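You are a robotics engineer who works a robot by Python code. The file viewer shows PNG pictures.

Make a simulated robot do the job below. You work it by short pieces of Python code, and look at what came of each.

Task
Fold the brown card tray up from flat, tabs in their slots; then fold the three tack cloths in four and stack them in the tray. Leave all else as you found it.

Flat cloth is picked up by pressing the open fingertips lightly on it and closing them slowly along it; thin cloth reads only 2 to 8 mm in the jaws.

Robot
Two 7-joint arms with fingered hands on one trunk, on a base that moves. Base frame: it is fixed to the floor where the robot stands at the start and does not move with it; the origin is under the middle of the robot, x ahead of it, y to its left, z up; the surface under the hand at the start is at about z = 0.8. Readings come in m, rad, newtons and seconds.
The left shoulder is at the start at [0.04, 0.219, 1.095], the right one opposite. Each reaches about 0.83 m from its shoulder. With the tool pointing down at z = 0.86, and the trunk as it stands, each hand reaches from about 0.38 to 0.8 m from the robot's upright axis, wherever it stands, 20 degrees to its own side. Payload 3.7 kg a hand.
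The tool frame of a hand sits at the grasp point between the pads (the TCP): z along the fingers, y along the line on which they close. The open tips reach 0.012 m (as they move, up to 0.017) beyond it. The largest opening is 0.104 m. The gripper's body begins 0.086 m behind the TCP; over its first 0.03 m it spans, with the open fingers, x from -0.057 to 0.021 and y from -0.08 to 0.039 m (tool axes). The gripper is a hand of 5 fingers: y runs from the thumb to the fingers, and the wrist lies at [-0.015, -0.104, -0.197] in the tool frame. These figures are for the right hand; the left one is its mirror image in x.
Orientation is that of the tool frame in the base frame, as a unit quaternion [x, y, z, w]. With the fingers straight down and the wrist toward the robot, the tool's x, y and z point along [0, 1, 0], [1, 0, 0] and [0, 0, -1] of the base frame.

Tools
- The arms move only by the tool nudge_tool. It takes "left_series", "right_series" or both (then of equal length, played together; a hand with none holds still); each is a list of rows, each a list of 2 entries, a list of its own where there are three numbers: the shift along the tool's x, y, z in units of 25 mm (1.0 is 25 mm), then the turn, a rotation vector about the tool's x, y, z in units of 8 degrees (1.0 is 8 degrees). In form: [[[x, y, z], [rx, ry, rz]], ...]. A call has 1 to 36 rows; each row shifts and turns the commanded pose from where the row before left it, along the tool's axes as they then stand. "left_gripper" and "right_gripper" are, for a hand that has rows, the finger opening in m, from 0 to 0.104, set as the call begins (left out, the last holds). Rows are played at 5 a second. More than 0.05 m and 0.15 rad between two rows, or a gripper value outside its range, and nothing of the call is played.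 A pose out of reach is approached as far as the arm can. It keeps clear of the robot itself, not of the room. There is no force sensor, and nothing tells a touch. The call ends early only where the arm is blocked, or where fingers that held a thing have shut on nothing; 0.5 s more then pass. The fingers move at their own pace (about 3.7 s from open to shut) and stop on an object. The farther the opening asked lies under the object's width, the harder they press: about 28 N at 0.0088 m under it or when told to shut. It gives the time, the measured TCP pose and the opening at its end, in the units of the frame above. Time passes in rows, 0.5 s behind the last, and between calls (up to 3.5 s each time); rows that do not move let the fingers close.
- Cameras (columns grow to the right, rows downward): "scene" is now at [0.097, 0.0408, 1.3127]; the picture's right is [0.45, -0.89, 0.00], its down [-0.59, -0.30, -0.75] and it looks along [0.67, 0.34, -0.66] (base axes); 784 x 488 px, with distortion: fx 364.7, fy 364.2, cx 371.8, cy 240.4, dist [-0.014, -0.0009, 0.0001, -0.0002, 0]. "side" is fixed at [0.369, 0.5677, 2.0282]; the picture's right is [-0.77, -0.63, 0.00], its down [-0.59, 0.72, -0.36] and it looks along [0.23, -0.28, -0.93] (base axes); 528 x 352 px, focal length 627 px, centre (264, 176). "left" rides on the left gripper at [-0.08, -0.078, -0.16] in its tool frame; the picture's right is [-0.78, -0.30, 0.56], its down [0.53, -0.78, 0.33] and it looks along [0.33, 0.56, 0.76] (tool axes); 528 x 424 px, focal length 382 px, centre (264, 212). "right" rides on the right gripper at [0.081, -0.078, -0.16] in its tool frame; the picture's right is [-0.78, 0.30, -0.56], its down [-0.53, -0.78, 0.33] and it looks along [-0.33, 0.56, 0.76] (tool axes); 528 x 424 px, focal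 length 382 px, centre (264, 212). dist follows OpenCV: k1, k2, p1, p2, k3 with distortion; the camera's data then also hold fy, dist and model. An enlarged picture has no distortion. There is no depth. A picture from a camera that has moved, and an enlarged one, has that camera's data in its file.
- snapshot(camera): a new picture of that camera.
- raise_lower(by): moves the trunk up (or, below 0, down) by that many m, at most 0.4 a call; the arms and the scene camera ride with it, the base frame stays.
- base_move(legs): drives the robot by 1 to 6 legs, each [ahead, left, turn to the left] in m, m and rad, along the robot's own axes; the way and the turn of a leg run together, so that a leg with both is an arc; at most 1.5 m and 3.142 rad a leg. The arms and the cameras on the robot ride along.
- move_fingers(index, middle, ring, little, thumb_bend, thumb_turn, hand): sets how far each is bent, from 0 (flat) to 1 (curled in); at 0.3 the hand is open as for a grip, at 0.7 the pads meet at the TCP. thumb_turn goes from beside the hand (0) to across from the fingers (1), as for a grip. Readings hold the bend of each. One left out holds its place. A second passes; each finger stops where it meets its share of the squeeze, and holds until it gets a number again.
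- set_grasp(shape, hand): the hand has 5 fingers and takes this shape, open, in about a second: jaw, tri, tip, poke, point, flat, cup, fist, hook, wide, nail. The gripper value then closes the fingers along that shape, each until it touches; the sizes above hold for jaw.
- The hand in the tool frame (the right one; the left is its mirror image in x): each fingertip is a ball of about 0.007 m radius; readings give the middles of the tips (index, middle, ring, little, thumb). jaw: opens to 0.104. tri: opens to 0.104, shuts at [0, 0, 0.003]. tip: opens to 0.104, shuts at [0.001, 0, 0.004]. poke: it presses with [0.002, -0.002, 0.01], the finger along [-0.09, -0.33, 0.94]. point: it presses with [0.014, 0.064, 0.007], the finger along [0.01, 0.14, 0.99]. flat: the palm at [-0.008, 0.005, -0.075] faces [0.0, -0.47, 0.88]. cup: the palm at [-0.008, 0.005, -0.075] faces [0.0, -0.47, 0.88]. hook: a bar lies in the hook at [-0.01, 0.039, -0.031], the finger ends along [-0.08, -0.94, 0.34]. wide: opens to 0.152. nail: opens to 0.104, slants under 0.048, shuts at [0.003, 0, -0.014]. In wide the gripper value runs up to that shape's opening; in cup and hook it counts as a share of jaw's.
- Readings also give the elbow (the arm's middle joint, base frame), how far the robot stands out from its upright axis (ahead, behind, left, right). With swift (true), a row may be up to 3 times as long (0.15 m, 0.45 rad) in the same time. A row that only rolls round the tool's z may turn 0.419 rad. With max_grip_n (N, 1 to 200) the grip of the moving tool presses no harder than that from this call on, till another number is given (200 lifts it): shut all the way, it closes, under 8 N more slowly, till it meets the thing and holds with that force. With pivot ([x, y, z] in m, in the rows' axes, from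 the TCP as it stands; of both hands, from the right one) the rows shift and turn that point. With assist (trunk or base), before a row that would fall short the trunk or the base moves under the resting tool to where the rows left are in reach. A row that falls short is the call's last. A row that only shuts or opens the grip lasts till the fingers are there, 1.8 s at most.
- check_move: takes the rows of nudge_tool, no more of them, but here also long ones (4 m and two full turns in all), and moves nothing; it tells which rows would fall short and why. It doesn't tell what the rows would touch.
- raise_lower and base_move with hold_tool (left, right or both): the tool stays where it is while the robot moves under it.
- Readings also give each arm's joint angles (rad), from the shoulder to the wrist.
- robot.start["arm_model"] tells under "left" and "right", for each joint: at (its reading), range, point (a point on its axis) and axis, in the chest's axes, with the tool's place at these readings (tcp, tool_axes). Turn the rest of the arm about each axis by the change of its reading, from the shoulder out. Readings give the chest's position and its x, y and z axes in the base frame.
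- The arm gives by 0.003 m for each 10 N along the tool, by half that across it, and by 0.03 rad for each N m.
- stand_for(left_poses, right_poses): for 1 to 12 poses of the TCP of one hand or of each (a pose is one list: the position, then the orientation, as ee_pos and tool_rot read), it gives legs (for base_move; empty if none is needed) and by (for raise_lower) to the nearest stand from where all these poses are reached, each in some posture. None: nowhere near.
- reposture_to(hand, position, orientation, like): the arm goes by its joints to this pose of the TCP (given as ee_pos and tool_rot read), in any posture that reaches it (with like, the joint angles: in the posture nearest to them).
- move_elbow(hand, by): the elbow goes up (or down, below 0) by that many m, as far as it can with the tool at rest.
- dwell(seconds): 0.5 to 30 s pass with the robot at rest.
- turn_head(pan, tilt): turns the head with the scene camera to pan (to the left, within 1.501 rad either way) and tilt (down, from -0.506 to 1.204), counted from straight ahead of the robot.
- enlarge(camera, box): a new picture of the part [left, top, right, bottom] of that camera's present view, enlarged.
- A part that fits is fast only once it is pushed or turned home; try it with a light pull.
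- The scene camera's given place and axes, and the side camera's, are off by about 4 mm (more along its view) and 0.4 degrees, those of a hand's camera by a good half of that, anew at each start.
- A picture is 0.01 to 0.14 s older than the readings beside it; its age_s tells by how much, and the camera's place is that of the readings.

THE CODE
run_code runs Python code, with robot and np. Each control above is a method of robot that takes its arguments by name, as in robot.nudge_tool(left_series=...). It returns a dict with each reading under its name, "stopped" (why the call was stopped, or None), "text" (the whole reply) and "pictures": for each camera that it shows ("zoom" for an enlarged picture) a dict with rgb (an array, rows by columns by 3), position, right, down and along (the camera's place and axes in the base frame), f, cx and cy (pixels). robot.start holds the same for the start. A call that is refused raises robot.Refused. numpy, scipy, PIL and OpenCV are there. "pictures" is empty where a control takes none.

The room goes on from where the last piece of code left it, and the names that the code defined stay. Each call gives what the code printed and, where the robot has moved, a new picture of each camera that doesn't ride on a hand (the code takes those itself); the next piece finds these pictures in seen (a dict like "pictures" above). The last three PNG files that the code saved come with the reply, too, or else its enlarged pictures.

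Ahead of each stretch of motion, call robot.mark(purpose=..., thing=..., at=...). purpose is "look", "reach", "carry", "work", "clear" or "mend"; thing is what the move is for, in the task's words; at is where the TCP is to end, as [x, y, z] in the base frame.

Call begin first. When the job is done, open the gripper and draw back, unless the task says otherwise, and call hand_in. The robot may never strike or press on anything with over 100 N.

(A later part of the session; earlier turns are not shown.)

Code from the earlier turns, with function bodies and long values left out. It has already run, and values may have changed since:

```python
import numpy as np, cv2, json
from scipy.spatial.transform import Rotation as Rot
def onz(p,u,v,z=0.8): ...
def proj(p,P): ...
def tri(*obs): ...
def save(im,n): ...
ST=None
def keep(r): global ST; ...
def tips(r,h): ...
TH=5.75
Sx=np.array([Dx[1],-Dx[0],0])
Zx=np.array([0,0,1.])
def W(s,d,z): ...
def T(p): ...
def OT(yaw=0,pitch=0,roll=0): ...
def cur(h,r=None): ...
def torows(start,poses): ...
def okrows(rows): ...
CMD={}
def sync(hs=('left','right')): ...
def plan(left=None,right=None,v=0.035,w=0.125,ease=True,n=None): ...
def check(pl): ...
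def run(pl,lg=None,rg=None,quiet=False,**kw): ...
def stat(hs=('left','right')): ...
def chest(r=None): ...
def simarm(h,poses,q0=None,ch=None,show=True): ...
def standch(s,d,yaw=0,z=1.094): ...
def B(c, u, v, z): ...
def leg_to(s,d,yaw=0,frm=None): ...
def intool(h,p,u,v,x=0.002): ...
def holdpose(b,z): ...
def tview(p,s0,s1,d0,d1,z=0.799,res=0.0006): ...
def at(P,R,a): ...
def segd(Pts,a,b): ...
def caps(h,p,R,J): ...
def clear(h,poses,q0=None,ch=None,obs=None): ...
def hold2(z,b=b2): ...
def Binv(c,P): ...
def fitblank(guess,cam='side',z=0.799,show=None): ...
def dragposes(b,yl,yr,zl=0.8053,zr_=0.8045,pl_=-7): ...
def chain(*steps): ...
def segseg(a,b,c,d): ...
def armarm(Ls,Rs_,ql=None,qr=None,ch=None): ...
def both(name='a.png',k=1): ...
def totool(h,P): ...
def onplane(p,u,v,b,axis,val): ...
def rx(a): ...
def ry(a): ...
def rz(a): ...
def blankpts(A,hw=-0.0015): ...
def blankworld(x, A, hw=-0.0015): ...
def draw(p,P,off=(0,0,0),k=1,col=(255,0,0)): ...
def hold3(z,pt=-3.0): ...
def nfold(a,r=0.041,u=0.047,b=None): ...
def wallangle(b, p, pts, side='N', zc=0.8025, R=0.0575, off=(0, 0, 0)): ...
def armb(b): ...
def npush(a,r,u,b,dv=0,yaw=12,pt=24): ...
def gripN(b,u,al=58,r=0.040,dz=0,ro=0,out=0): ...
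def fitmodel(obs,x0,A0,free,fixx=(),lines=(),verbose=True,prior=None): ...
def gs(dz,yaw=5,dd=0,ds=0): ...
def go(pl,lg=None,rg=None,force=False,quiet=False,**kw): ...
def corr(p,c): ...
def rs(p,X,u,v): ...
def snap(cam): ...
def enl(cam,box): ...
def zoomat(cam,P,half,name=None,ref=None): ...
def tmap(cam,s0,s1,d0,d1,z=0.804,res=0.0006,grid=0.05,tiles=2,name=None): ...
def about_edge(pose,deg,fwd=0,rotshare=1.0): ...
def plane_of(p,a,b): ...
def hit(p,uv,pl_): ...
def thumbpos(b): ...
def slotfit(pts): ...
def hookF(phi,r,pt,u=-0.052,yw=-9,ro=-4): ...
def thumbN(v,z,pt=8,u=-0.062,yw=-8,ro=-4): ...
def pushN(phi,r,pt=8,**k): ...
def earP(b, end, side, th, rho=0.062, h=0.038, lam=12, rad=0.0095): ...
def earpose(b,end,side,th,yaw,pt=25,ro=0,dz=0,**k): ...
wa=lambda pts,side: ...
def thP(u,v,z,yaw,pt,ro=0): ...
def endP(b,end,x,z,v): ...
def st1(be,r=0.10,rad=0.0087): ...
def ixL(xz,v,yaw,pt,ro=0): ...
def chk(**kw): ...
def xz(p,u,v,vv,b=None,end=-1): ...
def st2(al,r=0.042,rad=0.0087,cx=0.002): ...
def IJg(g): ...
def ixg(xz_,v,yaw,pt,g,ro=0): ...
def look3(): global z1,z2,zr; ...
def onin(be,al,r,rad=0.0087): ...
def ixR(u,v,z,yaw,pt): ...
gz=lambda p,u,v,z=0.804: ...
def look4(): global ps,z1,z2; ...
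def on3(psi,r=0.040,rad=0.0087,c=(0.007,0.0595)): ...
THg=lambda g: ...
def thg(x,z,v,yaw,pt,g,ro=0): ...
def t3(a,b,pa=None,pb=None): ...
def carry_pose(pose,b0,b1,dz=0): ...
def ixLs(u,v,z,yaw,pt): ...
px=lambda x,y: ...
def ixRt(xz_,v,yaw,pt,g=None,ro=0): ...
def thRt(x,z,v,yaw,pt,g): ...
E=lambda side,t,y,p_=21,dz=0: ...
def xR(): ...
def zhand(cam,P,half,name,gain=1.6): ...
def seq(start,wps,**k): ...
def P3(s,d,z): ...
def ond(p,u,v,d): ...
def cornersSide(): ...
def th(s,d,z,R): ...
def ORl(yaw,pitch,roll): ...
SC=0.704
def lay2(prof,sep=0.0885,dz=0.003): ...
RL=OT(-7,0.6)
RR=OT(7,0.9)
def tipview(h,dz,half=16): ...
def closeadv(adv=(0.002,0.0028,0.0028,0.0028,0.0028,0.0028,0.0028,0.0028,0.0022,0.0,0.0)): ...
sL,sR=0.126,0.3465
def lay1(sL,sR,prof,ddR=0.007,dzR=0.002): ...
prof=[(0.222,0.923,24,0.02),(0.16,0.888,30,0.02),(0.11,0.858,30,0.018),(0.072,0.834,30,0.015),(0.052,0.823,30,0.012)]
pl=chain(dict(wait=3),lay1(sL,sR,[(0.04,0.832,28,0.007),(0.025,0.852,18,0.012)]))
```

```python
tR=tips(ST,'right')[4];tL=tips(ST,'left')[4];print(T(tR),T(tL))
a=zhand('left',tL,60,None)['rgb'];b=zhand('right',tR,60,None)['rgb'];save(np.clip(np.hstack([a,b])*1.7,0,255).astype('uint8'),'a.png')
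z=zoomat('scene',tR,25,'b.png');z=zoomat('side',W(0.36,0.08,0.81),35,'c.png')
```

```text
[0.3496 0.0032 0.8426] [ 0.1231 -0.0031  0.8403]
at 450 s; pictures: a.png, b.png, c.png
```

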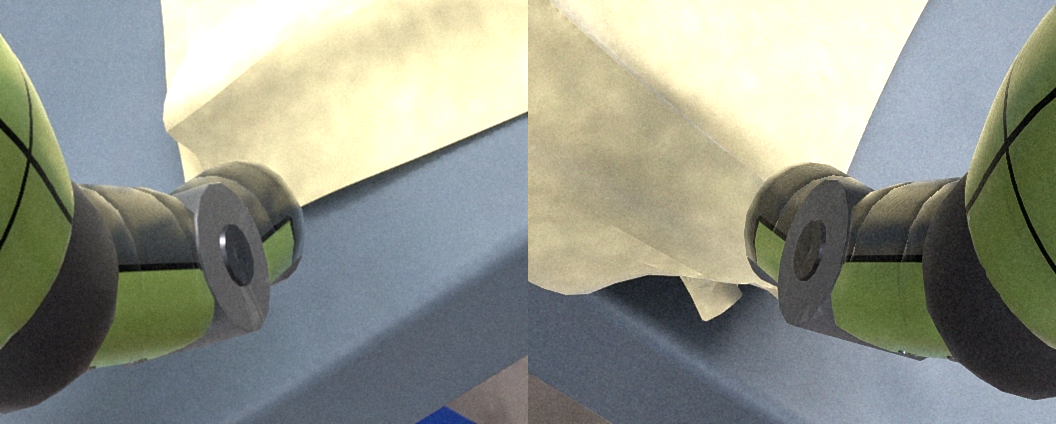

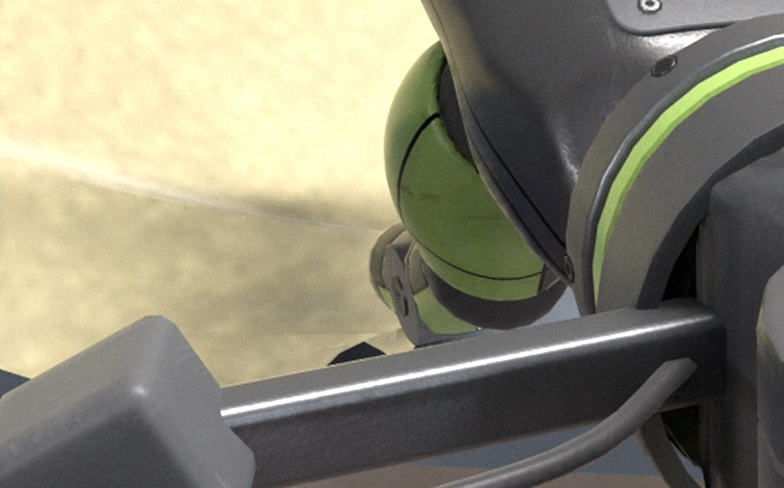

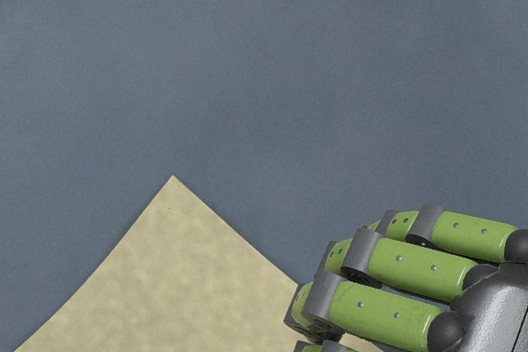

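```python
pl=plan(right=[(W(sR,0.066,0.852),OT(10,10))],v=0.01)
r=go(pl)
tR=tips(ST,'right')[4];print(T(tR))
b=zhand('right',tR,80,'a.png')
a=tmap('scene',0.0,0.45,-0.05,0.30,z=0.803,res=0.0006,name='b.png');z=zoomat('scene',tR,30,'c.png')
```

```text
t 451.4 chest z 1.1546
right T [0.346  0.0654 0.8526] err mm [-0.5 -0.6  0.6] rot err [ 0.2  0.2 -0.1] gap 0.0444 bend [0.52, 0.53, 0.53, 0.53, 0.53, 1.0] elb [ 0.665 -0.134  1.09 ] 
    q [1.307, 0.789, -1.731, 2.149, 0.389, -1.194, 1.475]
[0.3503 0.036  0.8444]
at 451 s; pictures: scene, side, a.png, b.png, c.png
```

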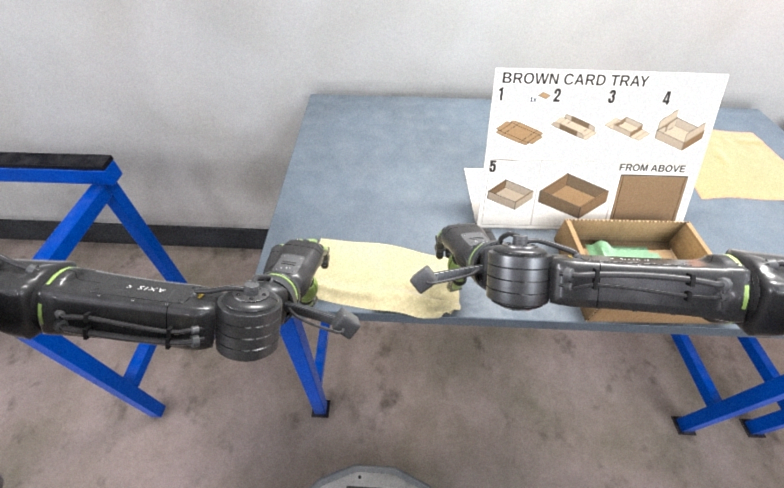

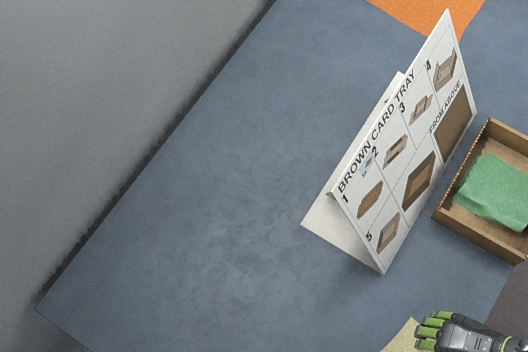

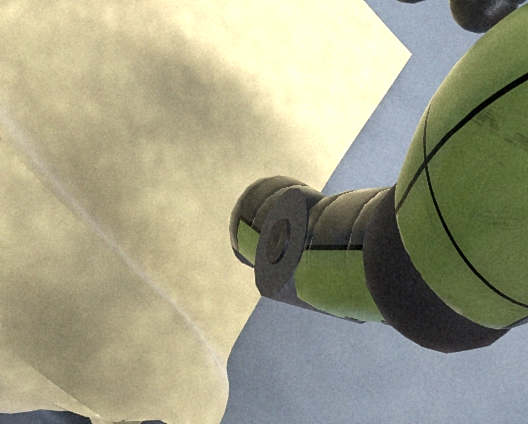

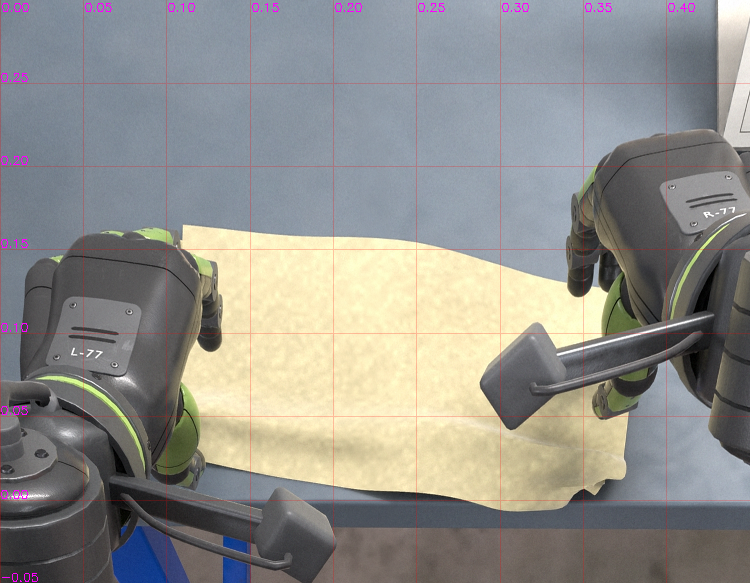

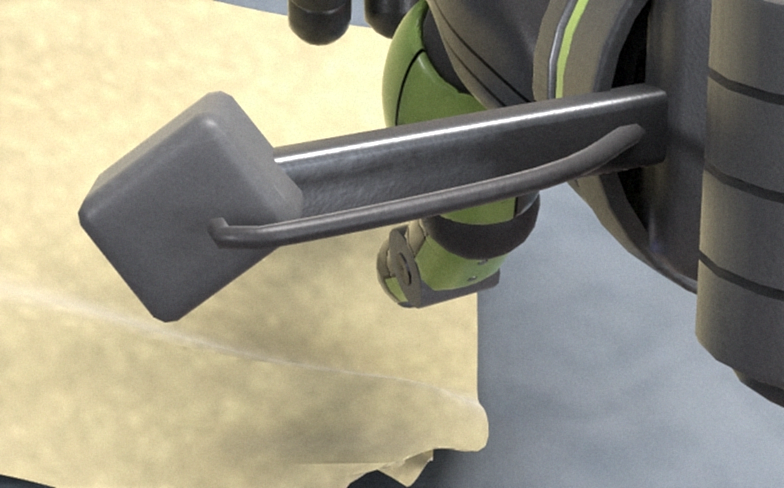

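```python
a=tmap('left',0.05,0.43,-0.05,0.22,z=0.803,res=0.0006,tiles=1,grid=0.025);b=tmap('right',0.05,0.43,-0.05,0.22,z=0.803,res=0.0006,tiles=1,grid=0.025);save(np.hstack([a,b]),'a.png')
b=tmap('side',0.25,0.45,0.0,0.2,z=0.803,res=0.0004,grid=0.025,tiles=1,name='b.png')
b=zhand('right',W(0.35,0.0,0.81),70,'c.png',gain=1.2)
```

```text
at 451 s; pictures: a.png, b.png, c.png
```

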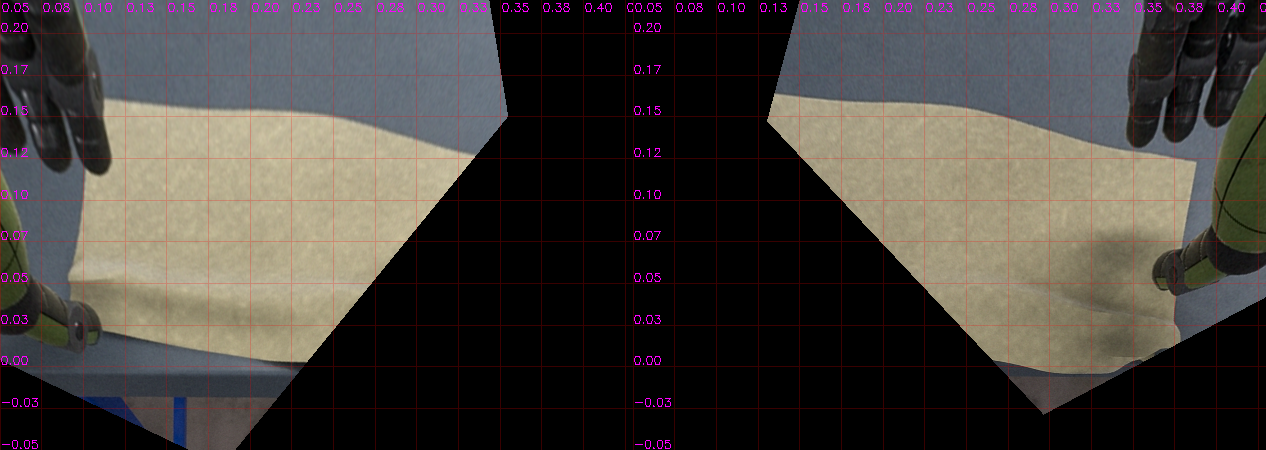

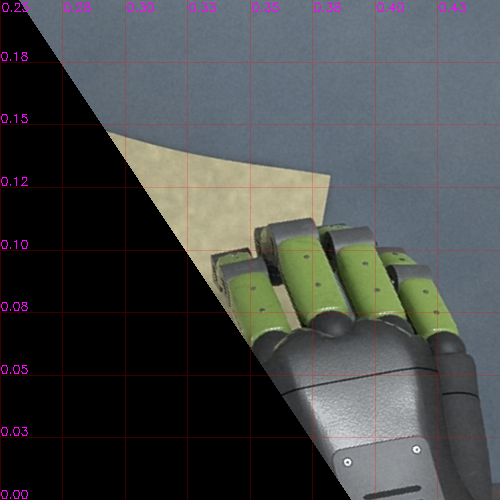

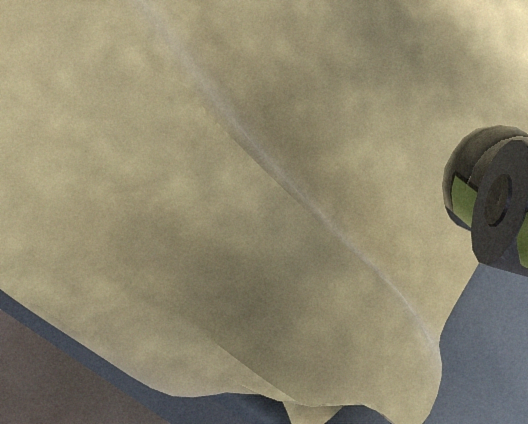

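```python
ya=-8
RL2=OT(-90+ya,0.7,4);RR2=OT(90+ya,0.9,4)
NL=np.array([0.233,0.027]);NR=np.array([0.245,0.116])
pl=plan(left=[(W(0.14,0.035,0.858),OT(-25,6)),(W(0.165,0.03,0.856),OT(-58,0)),(W(0.205,0.026,0.85),OT(-86,0,2)),(W(*NL,0.838),RL2)],
        right=[(W(0.34,0.10,0.858),OT(25,2)),(W(0.32,0.12,0.856),OT(50,0)),(W(0.28,0.12,0.85),OT(74,0,2)),(W(*NR,0.839),RR2)],v=0.025,w=0.125)
print(len(pl['left']));armarm(pl['left'],pl['right']);clear('right',pl['right'])
robot.mark(purpose='reach',thing='yellow tack cloth',at=[float(x) for x in W(*NR,0.812)])
r=go(pl)
a=tmap('scene',0.0,0.45,-0.05,0.30,z=0.803,res=0.0006,name='b.png')
def tipview(h,dz,half=22):
    t=tips(ST,h)+Zx*dz;c=(t[0]+t[4])/2
    z=zoomat('scene',c,half,None);im=np.ascontiguousarray(z['rgb']).copy()
    for i in (0,1,4):
        u,v=proj(z,t[i])[0];dist=(t[i]-z['position'])@z['along'];rad=0.007*z['f']/dist
        cv2.circle(im,(int(u),int(v)),int(rad),(255,0,0),1)
    print(h,'px per mm',z['f']/dist/1000)
    return im[:,100:684]
save(np.hstack([tipview('left',0.0006),tipview('right',-0.001)]),'a.png')
a=tmap('left',0.05,0.43,-0.05,0.22,z=0.803,res=0.0006,tiles=1,grid=0.05);b=tmap('right',0.05,0.43,-0.05,0.22,z=0.803,res=0.0006,tiles=1,grid=0.05);save(np.hstack([a,b]),'c.png')
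```

```text
15
arm-arm [(('palm', 'palm'), (0.022, 14)), (('fing', 'fing'), (0.023, 12)), (('fing', 'palm'), (0.026, 13)), (('palm', 'fing'), (0.028, 13))]
right board clearance {'upper': 0.336, 'fore': 0.157, 'wrist': 0.151, 'palm': 0.124, 'fing': 0.093, 'cam': 0.205} lowest elbow 1.09 max err 0.0000 limit margin 0.39
t 454.9 chest z 1.1571
left T [0.2339 0.027  0.8384] err mm [0.9 0.  0.4] rot err [ 0.2 -0.  -0. ] gap 0.0455 bend [0.53, 0.53, 0.53, 0.53, 0.52, 1.0] elb [-0.126 -0.077  1.124] 
    q [1.468, 0.522, -1.826, 1.696, 1.824, -0.702, -0.747]
right T [0.2451 0.1161 0.84  ] err mm [0.1 0.1 1. ] rot err [ 0.3 -0.1 -0.1] gap 0.0444 bend [0.52, 0.53, 0.53, 0.53, 0.53, 1.0] elb [ 0.565 -0.071  1.095] 
    q [1.363, 0.422, -1.634, 1.29, 1.923, -0.871, -0.747]
left px per mm 6.392838789179114
right px per mm 5.94593144393888
at 455 s; pictures: scene, side, b.png, a.png, c.png
```

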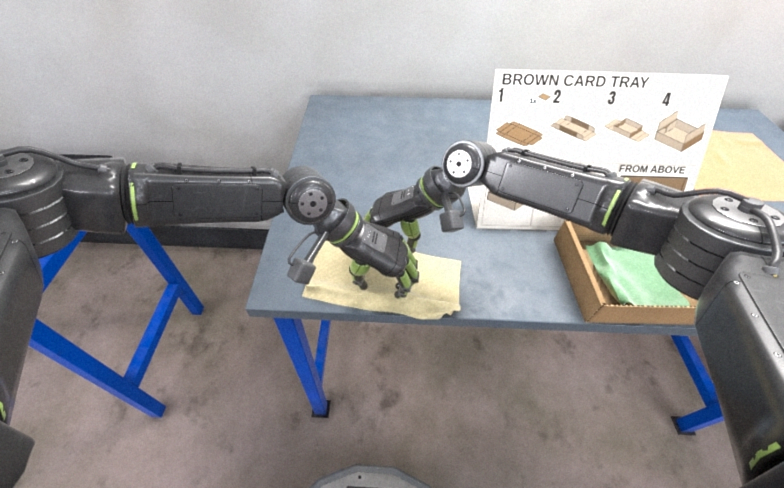

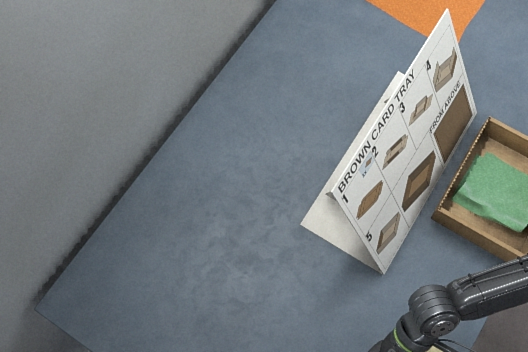

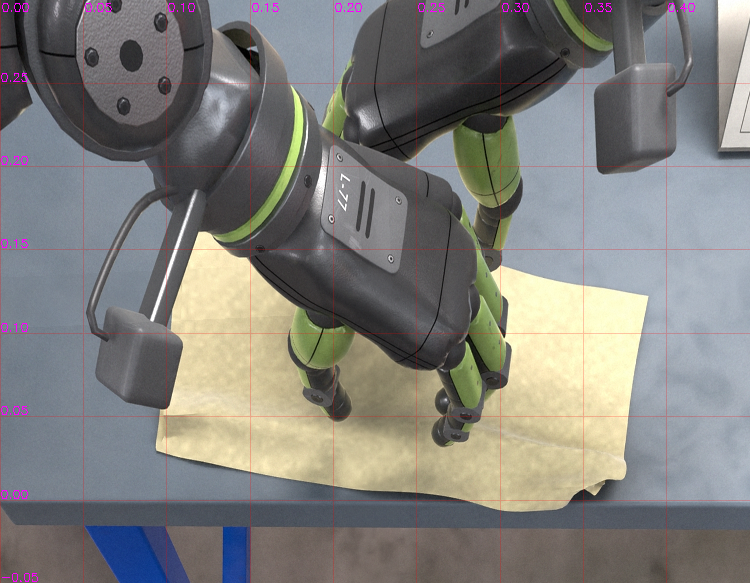

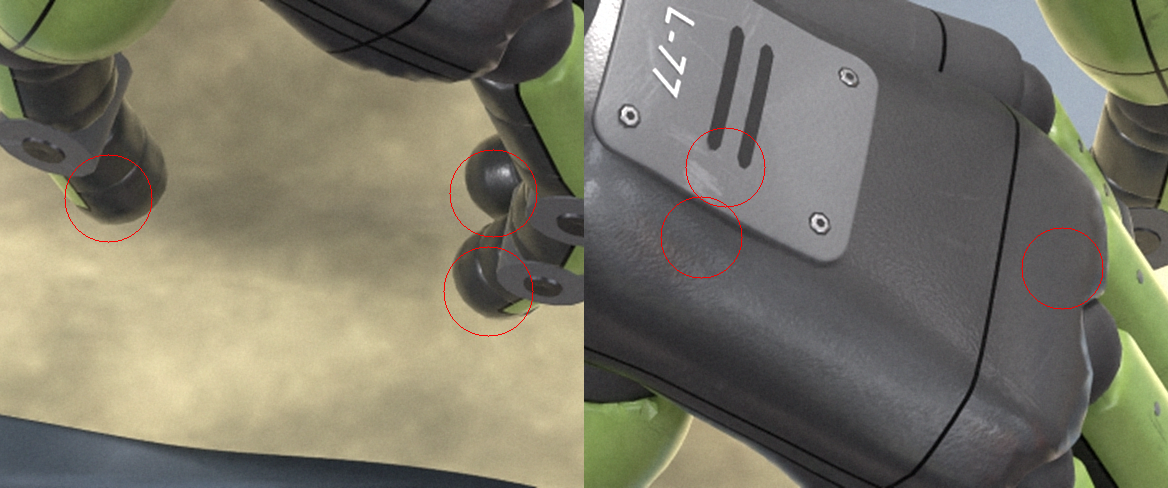

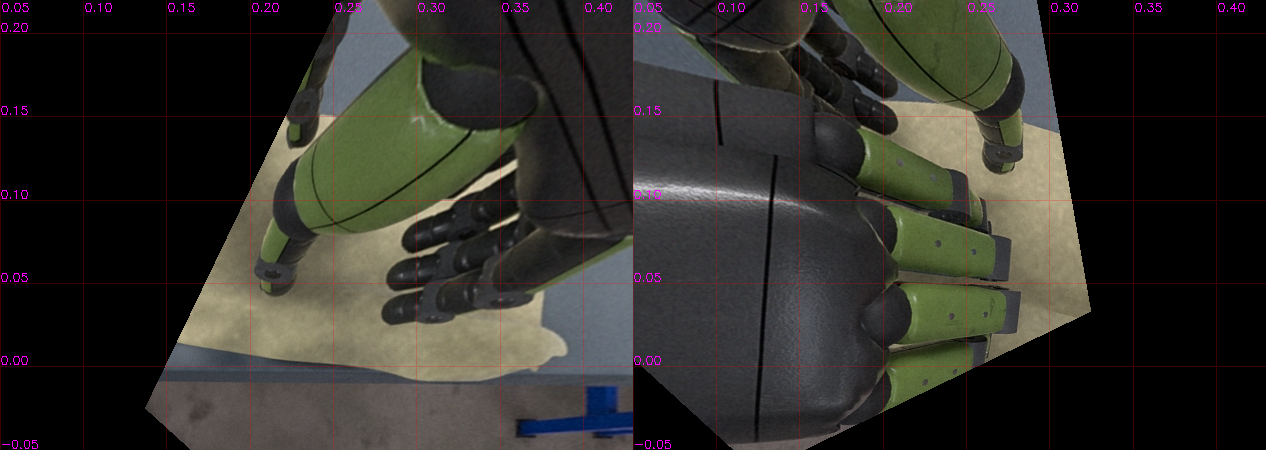

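```python
NL=np.array([0.2325,0.027]);NR=np.array([0.243,0.116])
pl=plan(left=[(W(*NL,0.8088),RL2)],right=[(W(*NR,0.8105),RR2)],v=0.009)
r=go(pl)
ok=all(cur(h)[0][2]-CMD[h][0][2]>0.0022 for h in ('left','right'))
if ok:
    robot.mark(purpose='work',thing='yellow tack cloth',at=[float(x) for x in W(*NR,0.812)])
    r=go({'left':[CMD['left']]*9,'right':[CMD['right']]*9},lg=0,rg=0)
for h in ('left','right'): print(np.array([T(x) for x in tips(ST,h)]).round(4))
both('a.png');a=tmap('scene',0.0,0.45,-0.05,0.30,z=0.803,res=0.0006,name='b.png')
```

```text
t 456.3 chest z 1.1548
left T [0.2334 0.0275 0.8122] err mm [0.9 0.5 3.4] rot err [ 0.1 -0.1  0.1] gap 0.0454 bend [0.53, 0.53, 0.53, 0.53, 0.52, 1.0] elb [-0.121 -0.076  1.11 ] 
    q [1.431, 0.506, -1.855, 1.658, 1.826, -0.658, -0.789]
right T [0.2426 0.1167 0.8146] err mm [-0.4  0.7  4.1] rot err [ 0.2 -0.1 -0.1] gap 0.0448 bend [0.52, 0.53, 0.53, 0.53, 0.53, 1.0] elb [ 0.558 -0.071  1.083] 
    q [1.333, 0.394, -1.662, 1.237, 1.944, -0.84, -0.794]
t 460.5 chest z 1.1547
left T [0.2345 0.0307 0.8136] err mm [2.  3.7 4.8] rot err [-0.  -0.6  0.2] gap 0.0 bend [0.7, 0.71, 0.71, 0.72, 0.68, 1.0] elb [-0.121 -0.076  1.11 ] 
    q [1.433, 0.504, -1.852, 1.653, 1.824, -0.656, -0.792]
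right T [0.2415 0.1156 0.8158] err mm [-1.5 -0.4  5.3] rot err [ 0.4  0.1 -0.1] gap 0.0 bend [0.7, 0.71, 0.72, 0.72, 0.69, 1.0] elb [ 0.558 -0.071  1.083] 
    q [1.333, 0.394, -1.66, 1.241, 1.946, -0.84, -0.792]
[[0.2376 0.025  0.809 ]
 [0.2391 0.0372 0.8111]
 [0.2391 0.057  0.816 ]
 [0.241  0.0719 0.8293]
 [0.2247 0.0326 0.8101]]
[[0.2378 0.1083 0.8122]
 [0.2431 0.1287 0.8106]
 [0.245  0.1432 0.8124]
 [0.2467 0.1578 0.8251]
 [0.25   0.115  0.8129]]
at 461 s; pictures: scene, side, a.png, b.png
```

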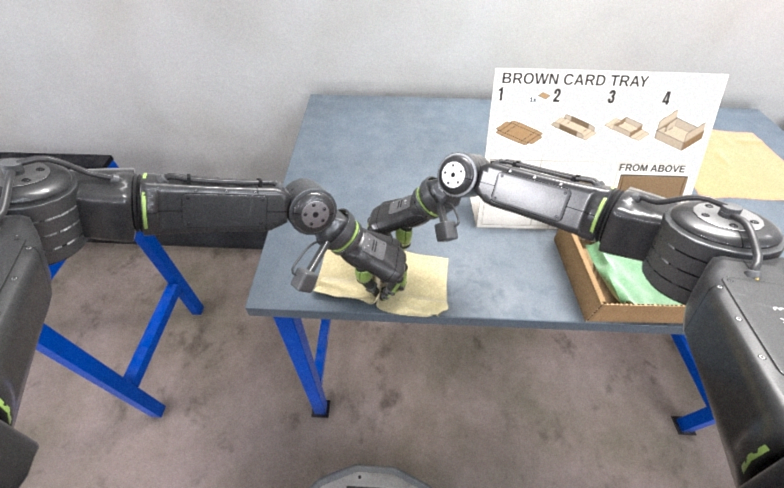

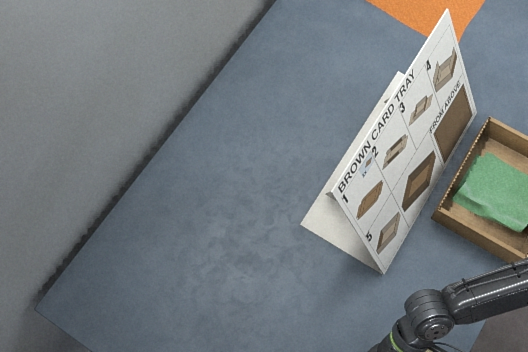

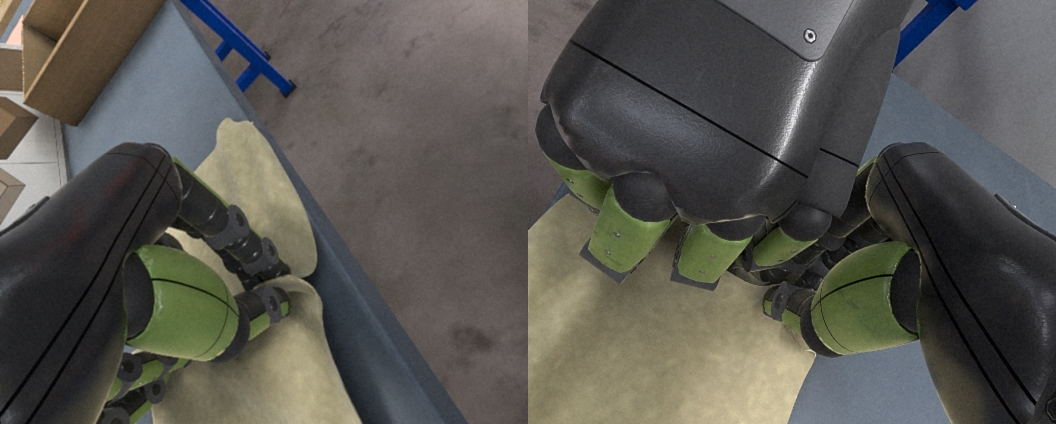

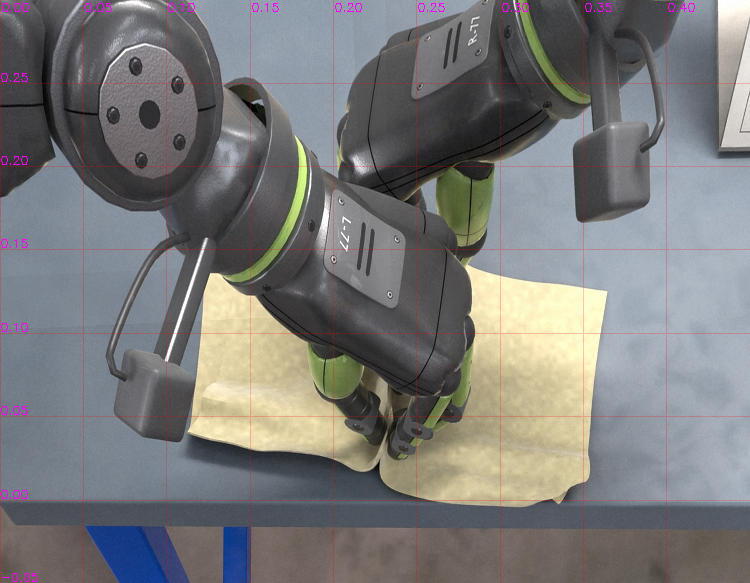

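```python
robot.mark(purpose='work',thing='yellow tack cloth',at=[float(x) for x in W(0.237,0.139,1.017)])
sep=0.0865
pl=plan(left=[(W(0.2335,0.0295,0.84),RL2,0.012),(W(0.236,0.04,0.93),OT(-93,0.7,4)),(W(0.238,0.052,1.015),OT(-90,0.7,4))],
        right=[(W(0.2425,0.1155,0.842),RR2,0.012),(W(0.2385,0.04+sep,0.932),OT(87,0.9,4)),(W(0.237,0.052+sep,1.017),OT(90,0.9,4))],v=0.024)
r=go(pl)
both('a.png');z=zoomat('scene',W(0.237,0.09,0.93),60,'b.png')
```

```text
t 463.1 chest z 1.1545
left T [0.2385 0.0531 1.0163] err mm [0.5 1.1 1.3] rot err [0.2 0.  0. ] gap 0.0 bend [0.7, 0.7, 0.71, 0.72, 0.68, 1.0] elb [-0.128 -0.084  1.219] 
    q [1.808, 0.532, -1.693, 1.705, 2.012, -0.923, -0.518]
right T [0.2368 0.1376 1.0178] err mm [-0.2 -0.9  0.8] rot err [ 0.2  0.3 -0.3] gap 0.0 bend [0.69, 0.71, 0.72, 0.72, 0.7, 1.0] elb [ 0.537 -0.056  1.178] 
    q [1.642, 0.328, -1.494, 1.115, 2.108, -1.262, -0.806]
at 464 s; pictures: scene, side, a.png, b.png
```

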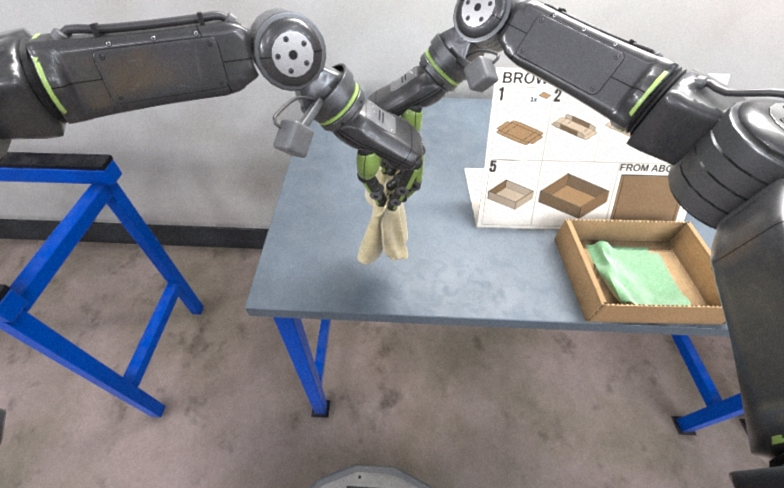

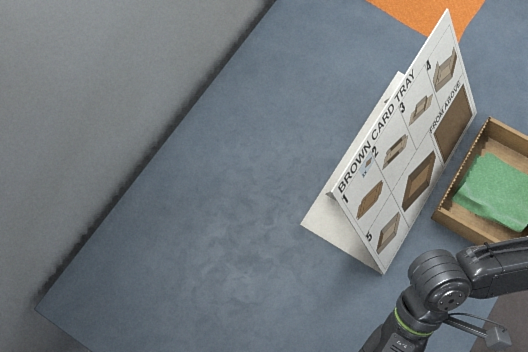

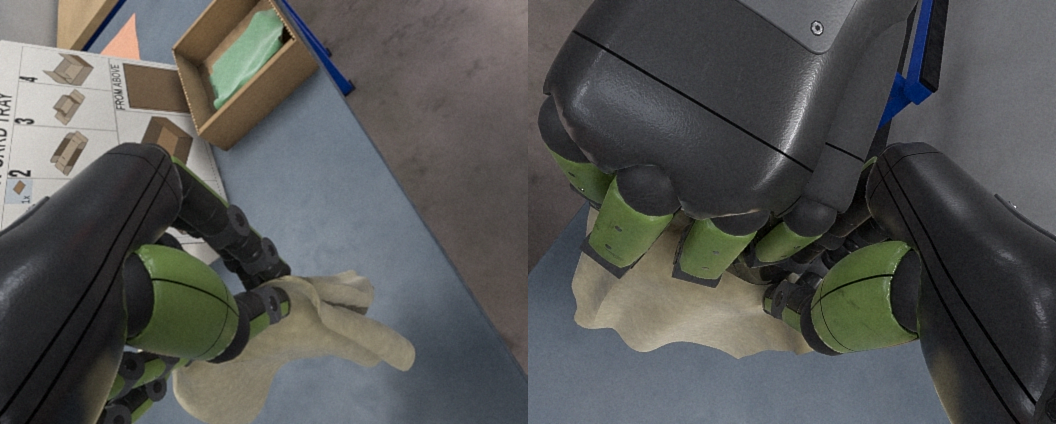

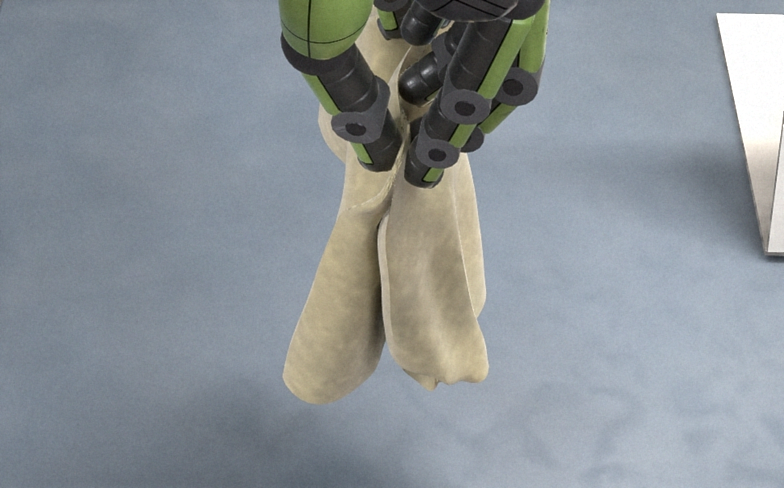

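```python
PL=robot.snapshot(camera='left')['pictures']['left'];PR=robot.snapshot(camera='right')['pictures']['right']
a=zhand('left',W(0.237,0.06,0.93),130,None);b=zhand('right',W(0.25,0.10,0.93),130,None);save(np.clip(np.hstack([a['rgb'],b['rgb']])*1.6,0,255).astype('uint8'),'a.png')
z=zoomat('scene',W(0.237,0.06,0.95),42,'b.png')
```

```text
at 465 s; pictures: a.png, b.png
```

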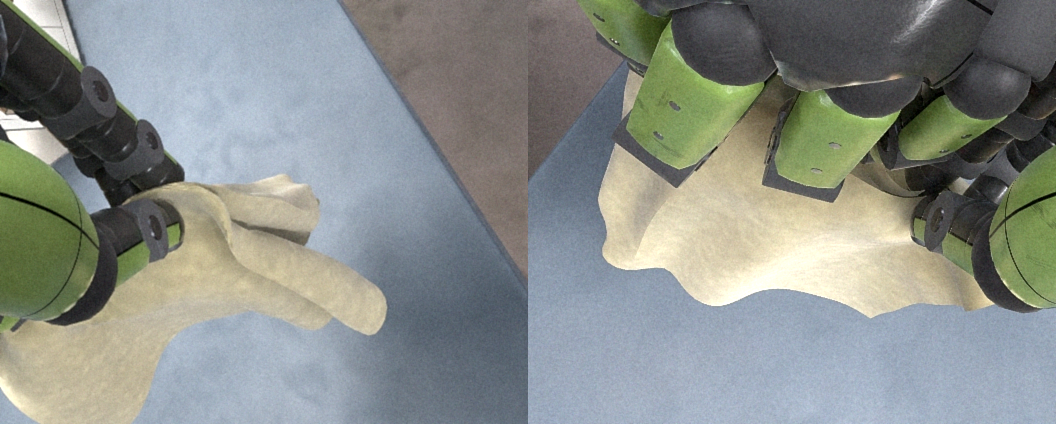

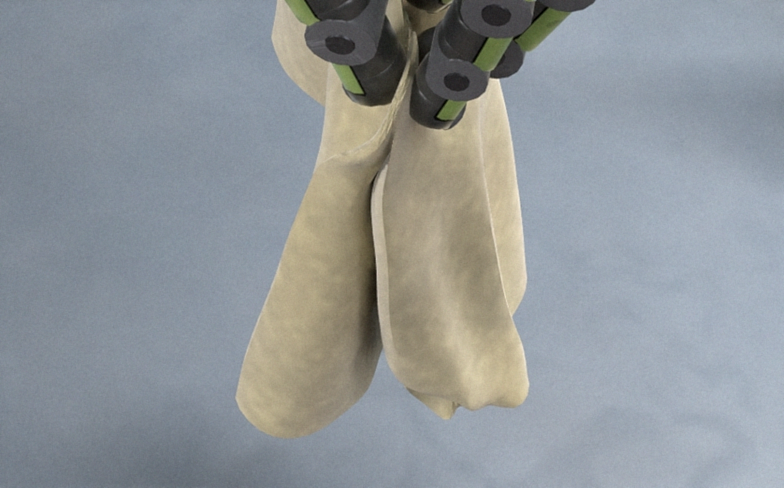

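```python
for nm,obs in dict(ltube=((z,262,432),(a,378,333)),rtube=((z,526,400),(b,80,262)),rtube2=((z,526,400),(a,305,185)),tuck=((z,446,418),(a,318,205)),rmid=((z,524,295),(b,185,303)),lfar=((z,275,50),(a,40,420))).items():
    X,e=tri(*obs);print(nm,T(X).round(3),e)
for nm,uv in dict(rfar=(343,317),rfar2=(440,310),rmid=(185,303),rval=(250,289)).items():
    print(nm,[T(onz(b,*uv,zz)).round(3) for zz in (0.89,0.905,0.93)])
for nm,uv in dict(l1=(325,325),l2=(250,310),l3=(160,350),l4=(135,420),cr=(308,245)).items():
    print(nm,[T(onz(a,*uv,zz)).round(3) for zz in (0.89,0.905,0.93)])
```

```text
ltube [0.199 0.053 0.873] [0.0028, 0.0028]
rtube [0.274 0.06  0.887] [0.0023, 0.0023]
rtube2 [0.27  0.05  0.891] [0.0073, 0.0073]
tuck [0.252 0.044 0.895] [0.0016, 0.0016]
rmid [0.274 0.105 0.881] [0.0041, 0.0041]
lfar [0.203 0.148 0.96 ] [0.0179, 0.0179]
rfar [array([0.25 , 0.174, 0.89 ]), array([0.253, 0.169, 0.905]), array([0.259, 0.16 , 0.93 ])]
rfar2 [array([0.226, 0.223, 0.89 ]), array([0.231, 0.215, 0.905]), array([0.239, 0.202, 0.93 ])]
rmid [array([0.271, 0.105, 0.89 ]), array([0.274, 0.103, 0.905]), array([0.278, 0.1  , 0.93 ])]
rval [array([0.255, 0.128, 0.89 ]), array([0.259, 0.125, 0.905]), array([0.264, 0.12 , 0.93 ])]
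l1 [array([0.205, 0.066, 0.89 ]), array([0.203, 0.06 , 0.905]), array([0.199, 0.051, 0.93 ])]
l2 [array([0.225, 0.097, 0.89 ]), array([0.221, 0.09 , 0.905]), array([0.216, 0.078, 0.93 ])]
l3 [array([0.228, 0.153, 0.89 ]), array([0.224, 0.143, 0.905]), array([0.218, 0.125, 0.93 ])]
l4 [array([0.203, 0.18 , 0.89 ]), array([0.201, 0.168, 0.905]), array([0.197, 0.149, 0.93 ])]
cr [array([0.239, 0.057, 0.89 ]), array([0.234, 0.052, 0.905]), array([0.227, 0.044, 0.93 ])]
at 465 s; pictures: none, as the robot has not moved
```

```python
def rigid(ang,c,dp=np.zeros(3),base=None):
    Q=Rot.from_rotvec(Sx*np.radians(ang)).as_matrix();b_=base or CMD
    return {h:(c+Q@(b_[h][0]-c)+dp,Q@b_[h][1]) for h in ('left','right')}
HANG=dict(CMD);cen=(CMD['left'][0]+CMD['right'][0])/2
t=rigid(22,cen);print(T(t['left'][0]),T(t['right'][0]))
robot.mark(purpose='mend',thing='yellow tack cloth',at=[float(x) for x in t['right'][0]])
pl=plan(left=[rigid(11,cen)['left'],t['left']],right=[rigid(11,cen)['right'],t['right']],w=0.12)
clear('right',pl['right'])
r=go(pl)
both('a.png');z=zoomat('scene',W(0.237,0.07,0.94),55,'b.png')
```

```text
[0.238  0.0555 0.9989] [0.237  0.135  1.0331]
right board clearance {'upper': 0.365, 'fore': 0.225, 'wrist': 0.217, 'palm': 0.216, 'fing': 0.236, 'cam': 0.27} lowest elbow 1.18 max err 0.0000 limit margin 0.74
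t 465.9 chest z 1.1546
left T [0.2387 0.056  1.0003] err mm [0.7 0.4 1.4] rot err [0.  0.2 0.1] gap 0.0 bend [0.7, 0.71, 0.71, 0.72, 0.69, 1.0] elb [-0.146 -0.098  1.238] 
    q [1.899, 0.59, -1.854, 2.005, 1.424, -0.649, -0.166]
right T [0.2372 0.1343 1.0344] err mm [ 0.2 -0.7  1.3] rot err [-0.   0.1 -0.3] gap 0.0 bend [0.69, 0.71, 0.72, 0.72, 0.7, 1.0] elb [ 0.588 -0.078  1.203] 
    q [1.738, 0.497, -1.583, 1.545, 1.831, -0.927, -0.66]
at 467 s; pictures: scene, side, a.png, b.png
```

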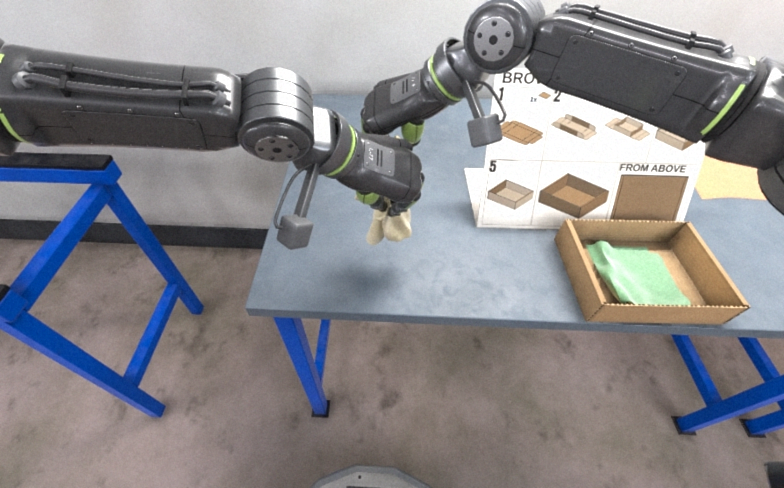

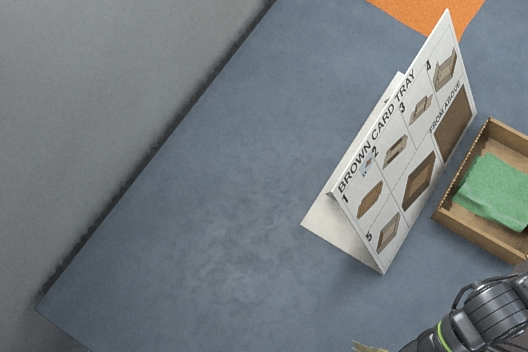

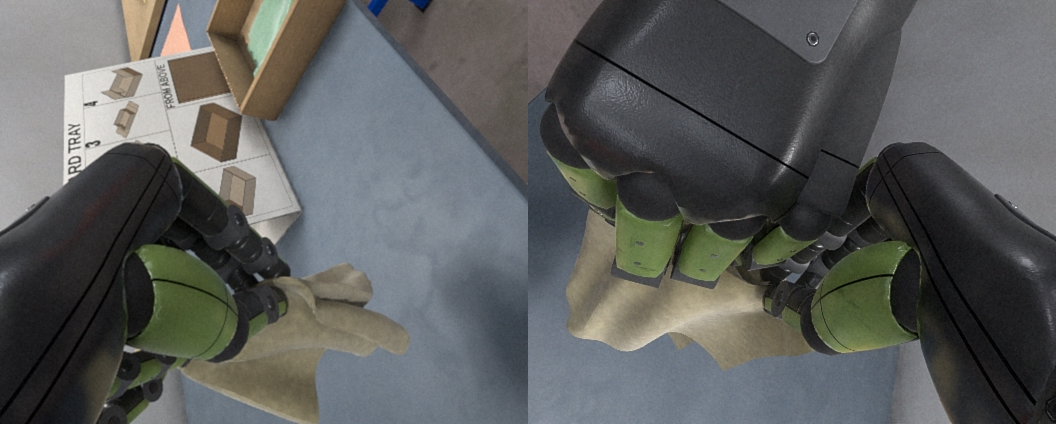

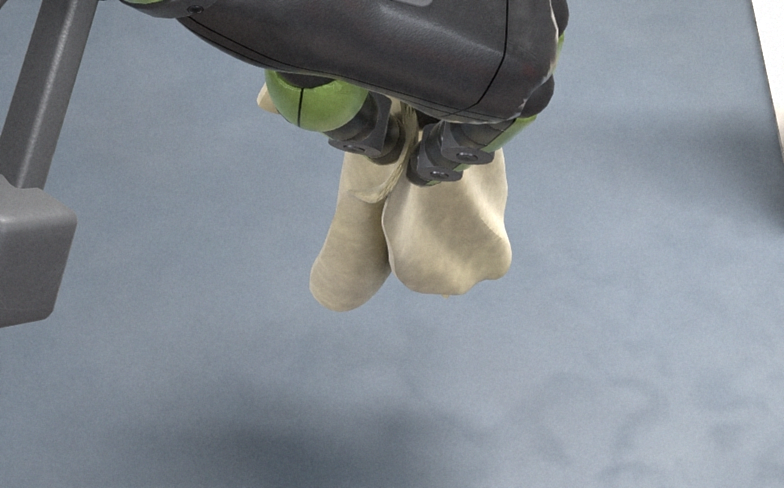

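```python
robot.mark(purpose='carry',thing='yellow tack cloth',at=[float(x) for x in W(0.738,0.138,1.032)])
pl=plan(left=[(W(0.238,0.054,1.03),OT(-90,0.7,1))],right=[(W(0.237,0.054+0.0845,1.032),OT(90,0.9,4))],w=0.12)
armarm(pl['left'],pl['right'])
r=go(pl,quiet=True)
z=zoomat('scene',W(0.237,0.07,0.94),55,'c.png')
leg=leg_to(0.738,-0.404,0);print(leg)
r=keep(robot.base_move(legs=[leg]));sync();print(r['stopped'],T(np.r_[ST['robot x, y, heading'][:2],0]),np.degrees(ST['robot x, y, heading'][2])-TH);stat()
both('a.png');a=tmap('scene',0.55,0.87,-0.03,0.25,z=0.864,res=0.0005,name='b.png')
```

```text
arm-arm [(('palm', 'palm'), (0.012, 3)), (('palm', 'fing'), (0.018, 3)), (('fing', 'palm'), (0.02, 4)), (('fing', 'fing'), (0.028, 4))]
[0.001002716313516344, -0.5011499715522544, 0.005356431989673949]
None [ 0.7297 -0.3982  0.    ] 0.6098315259521376
t 471.9 chest z 1.1543
left T [0.7286 0.056  1.0305] err mm [0. 0. 0.] rot err [0. 0. 0.] gap 0.0 bend [0.7, 0.71, 0.72, 0.72, 0.69, 1.0] elb [ 0.369 -0.085  1.226] 
    q [1.829, 0.513, -1.689, 1.641, 2.11, -0.976, -0.564]
right T [0.7256 0.1395 1.0331] err mm [0. 0. 0.] rot err [0. 0. 0.] gap 0.0 bend [0.69, 0.71, 0.72, 0.72, 0.7, 1.0] elb [ 1.027 -0.052  1.188] 
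    q [1.674, 0.319, -1.496, 1.098, 2.128, -1.285, -0.801]
at 473 s; pictures: scene, side, c.png, a.png, b.png
```

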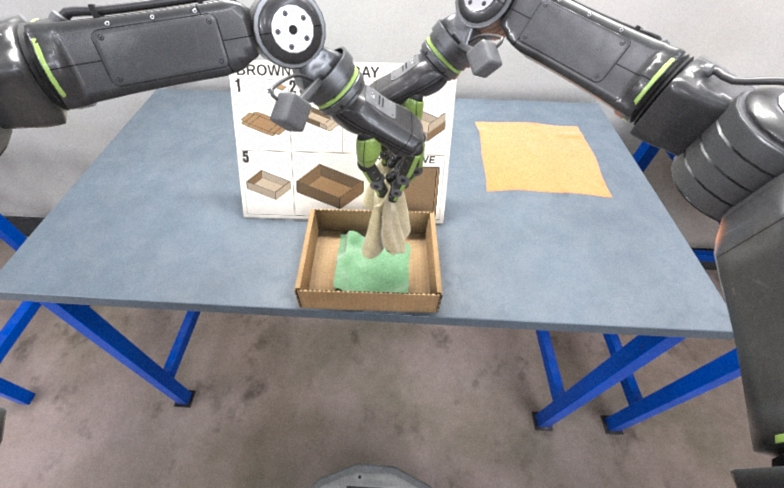

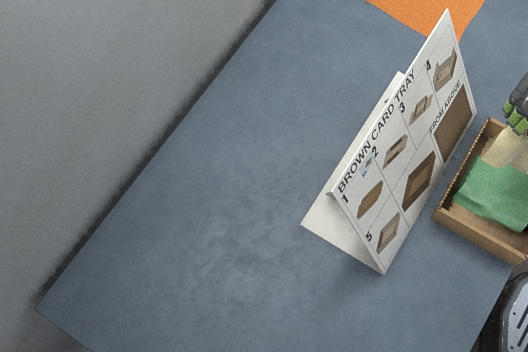

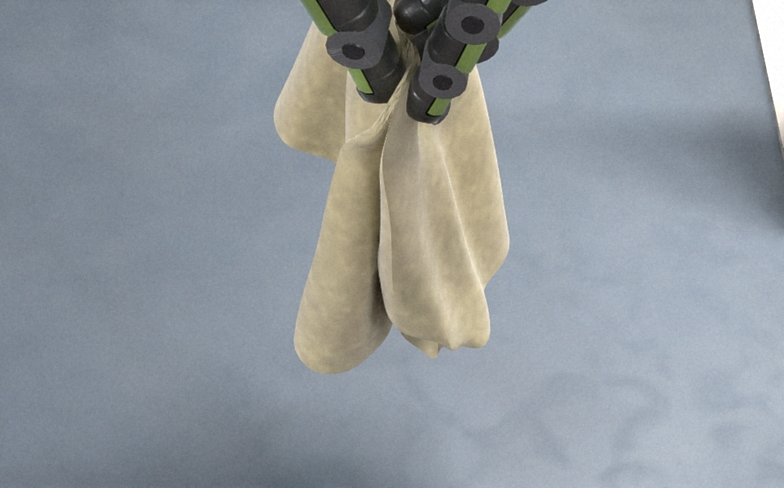

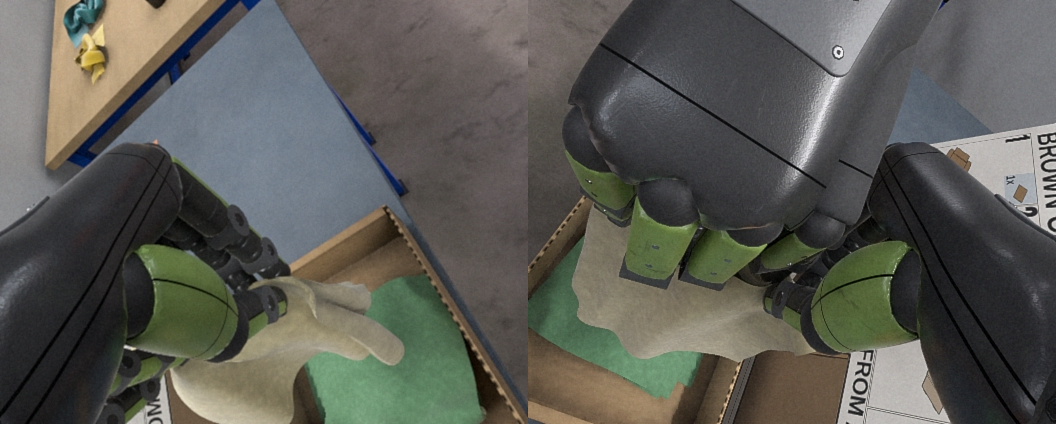

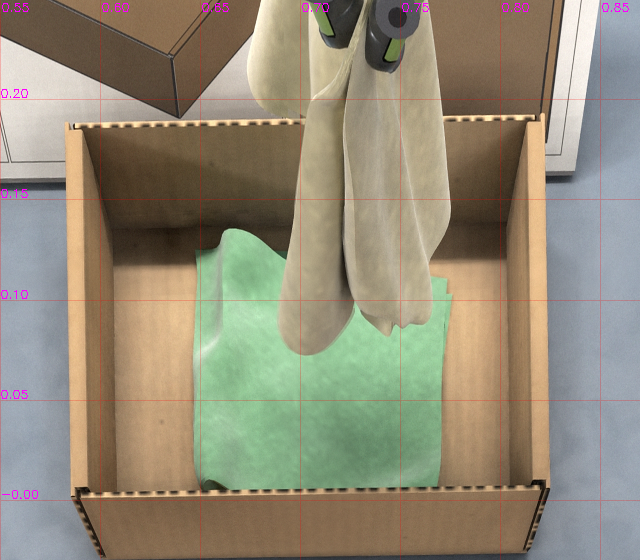

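```python
def lay2(prof,sep=0.0845,dz=0.002,ro=2):
    return dict(left=[(W(SC+u+0.001,d,z),OT(-90,0.7+p,ro),v) for u,d,z,p,v in prof],right=[(W(SC+u-0.001,d+sep,z+dz),OT(90,0.9-p,4),v) for u,d,z,p,v in prof])
prof1=[(0.045,0.05,0.985,0,0.02),(0.075,0.047,0.964,0,0.018),(0.125,0.045,0.957,4,0.018)]
prof2=[(0.088,0.044,0.946,10,0.014),(0.05,0.044,0.931,14,0.016),(0.02,0.043,0.912,14,0.016),(-0.008,0.043,0.886,14,0.016)]
pl=chain(lay2(prof1),lay2(prof2));armarm(pl['left'],pl['right'])
robot.mark(purpose='carry',thing='yellow tack cloth',at=[float(x) for x in W(SC-0.04,0.1275,0.84)])
r=go(pl)
both('a.png');z=zoomat('scene',W(0.72,0.08,0.85),70,'b.png');z2=zoomat('side',W(0.74,0.12,0.83),45,'c.png')
```

```text
arm-arm [(('palm', 'palm'), (0.012, 0)), (('palm', 'fing'), (0.018, 0)), (('fing', 'palm'), (0.02, 0)), (('fing', 'fing'), (0.028, 0))]
t 477.7 chest z 1.1552
left T [0.698  0.0432 0.8852] err mm [ 1.   0.2 -0.8] rot err [-0.3 -0.   0.2] gap 0.0 bend [0.7, 0.71, 0.72, 0.72, 0.69, 1.0] elb [ 0.312 -0.117  1.108] 
    q [1.386, 0.73, -1.658, 1.738, 2.072, -0.665, -0.944]
right T [0.6952 0.1273 0.8873] err mm [ 0.2 -0.2 -0.7] rot err [ 0.3  0.2 -0.4] gap 0.0 bend [0.69, 0.71, 0.72, 0.72, 0.7, 1.0] elb [ 0.969 -0.043  1.135] 
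    q [1.511, 0.138, -1.655, 1.03, 1.901, -1.182, -0.733]
at 478 s; pictures: scene, side, a.png, b.png, c.png
```

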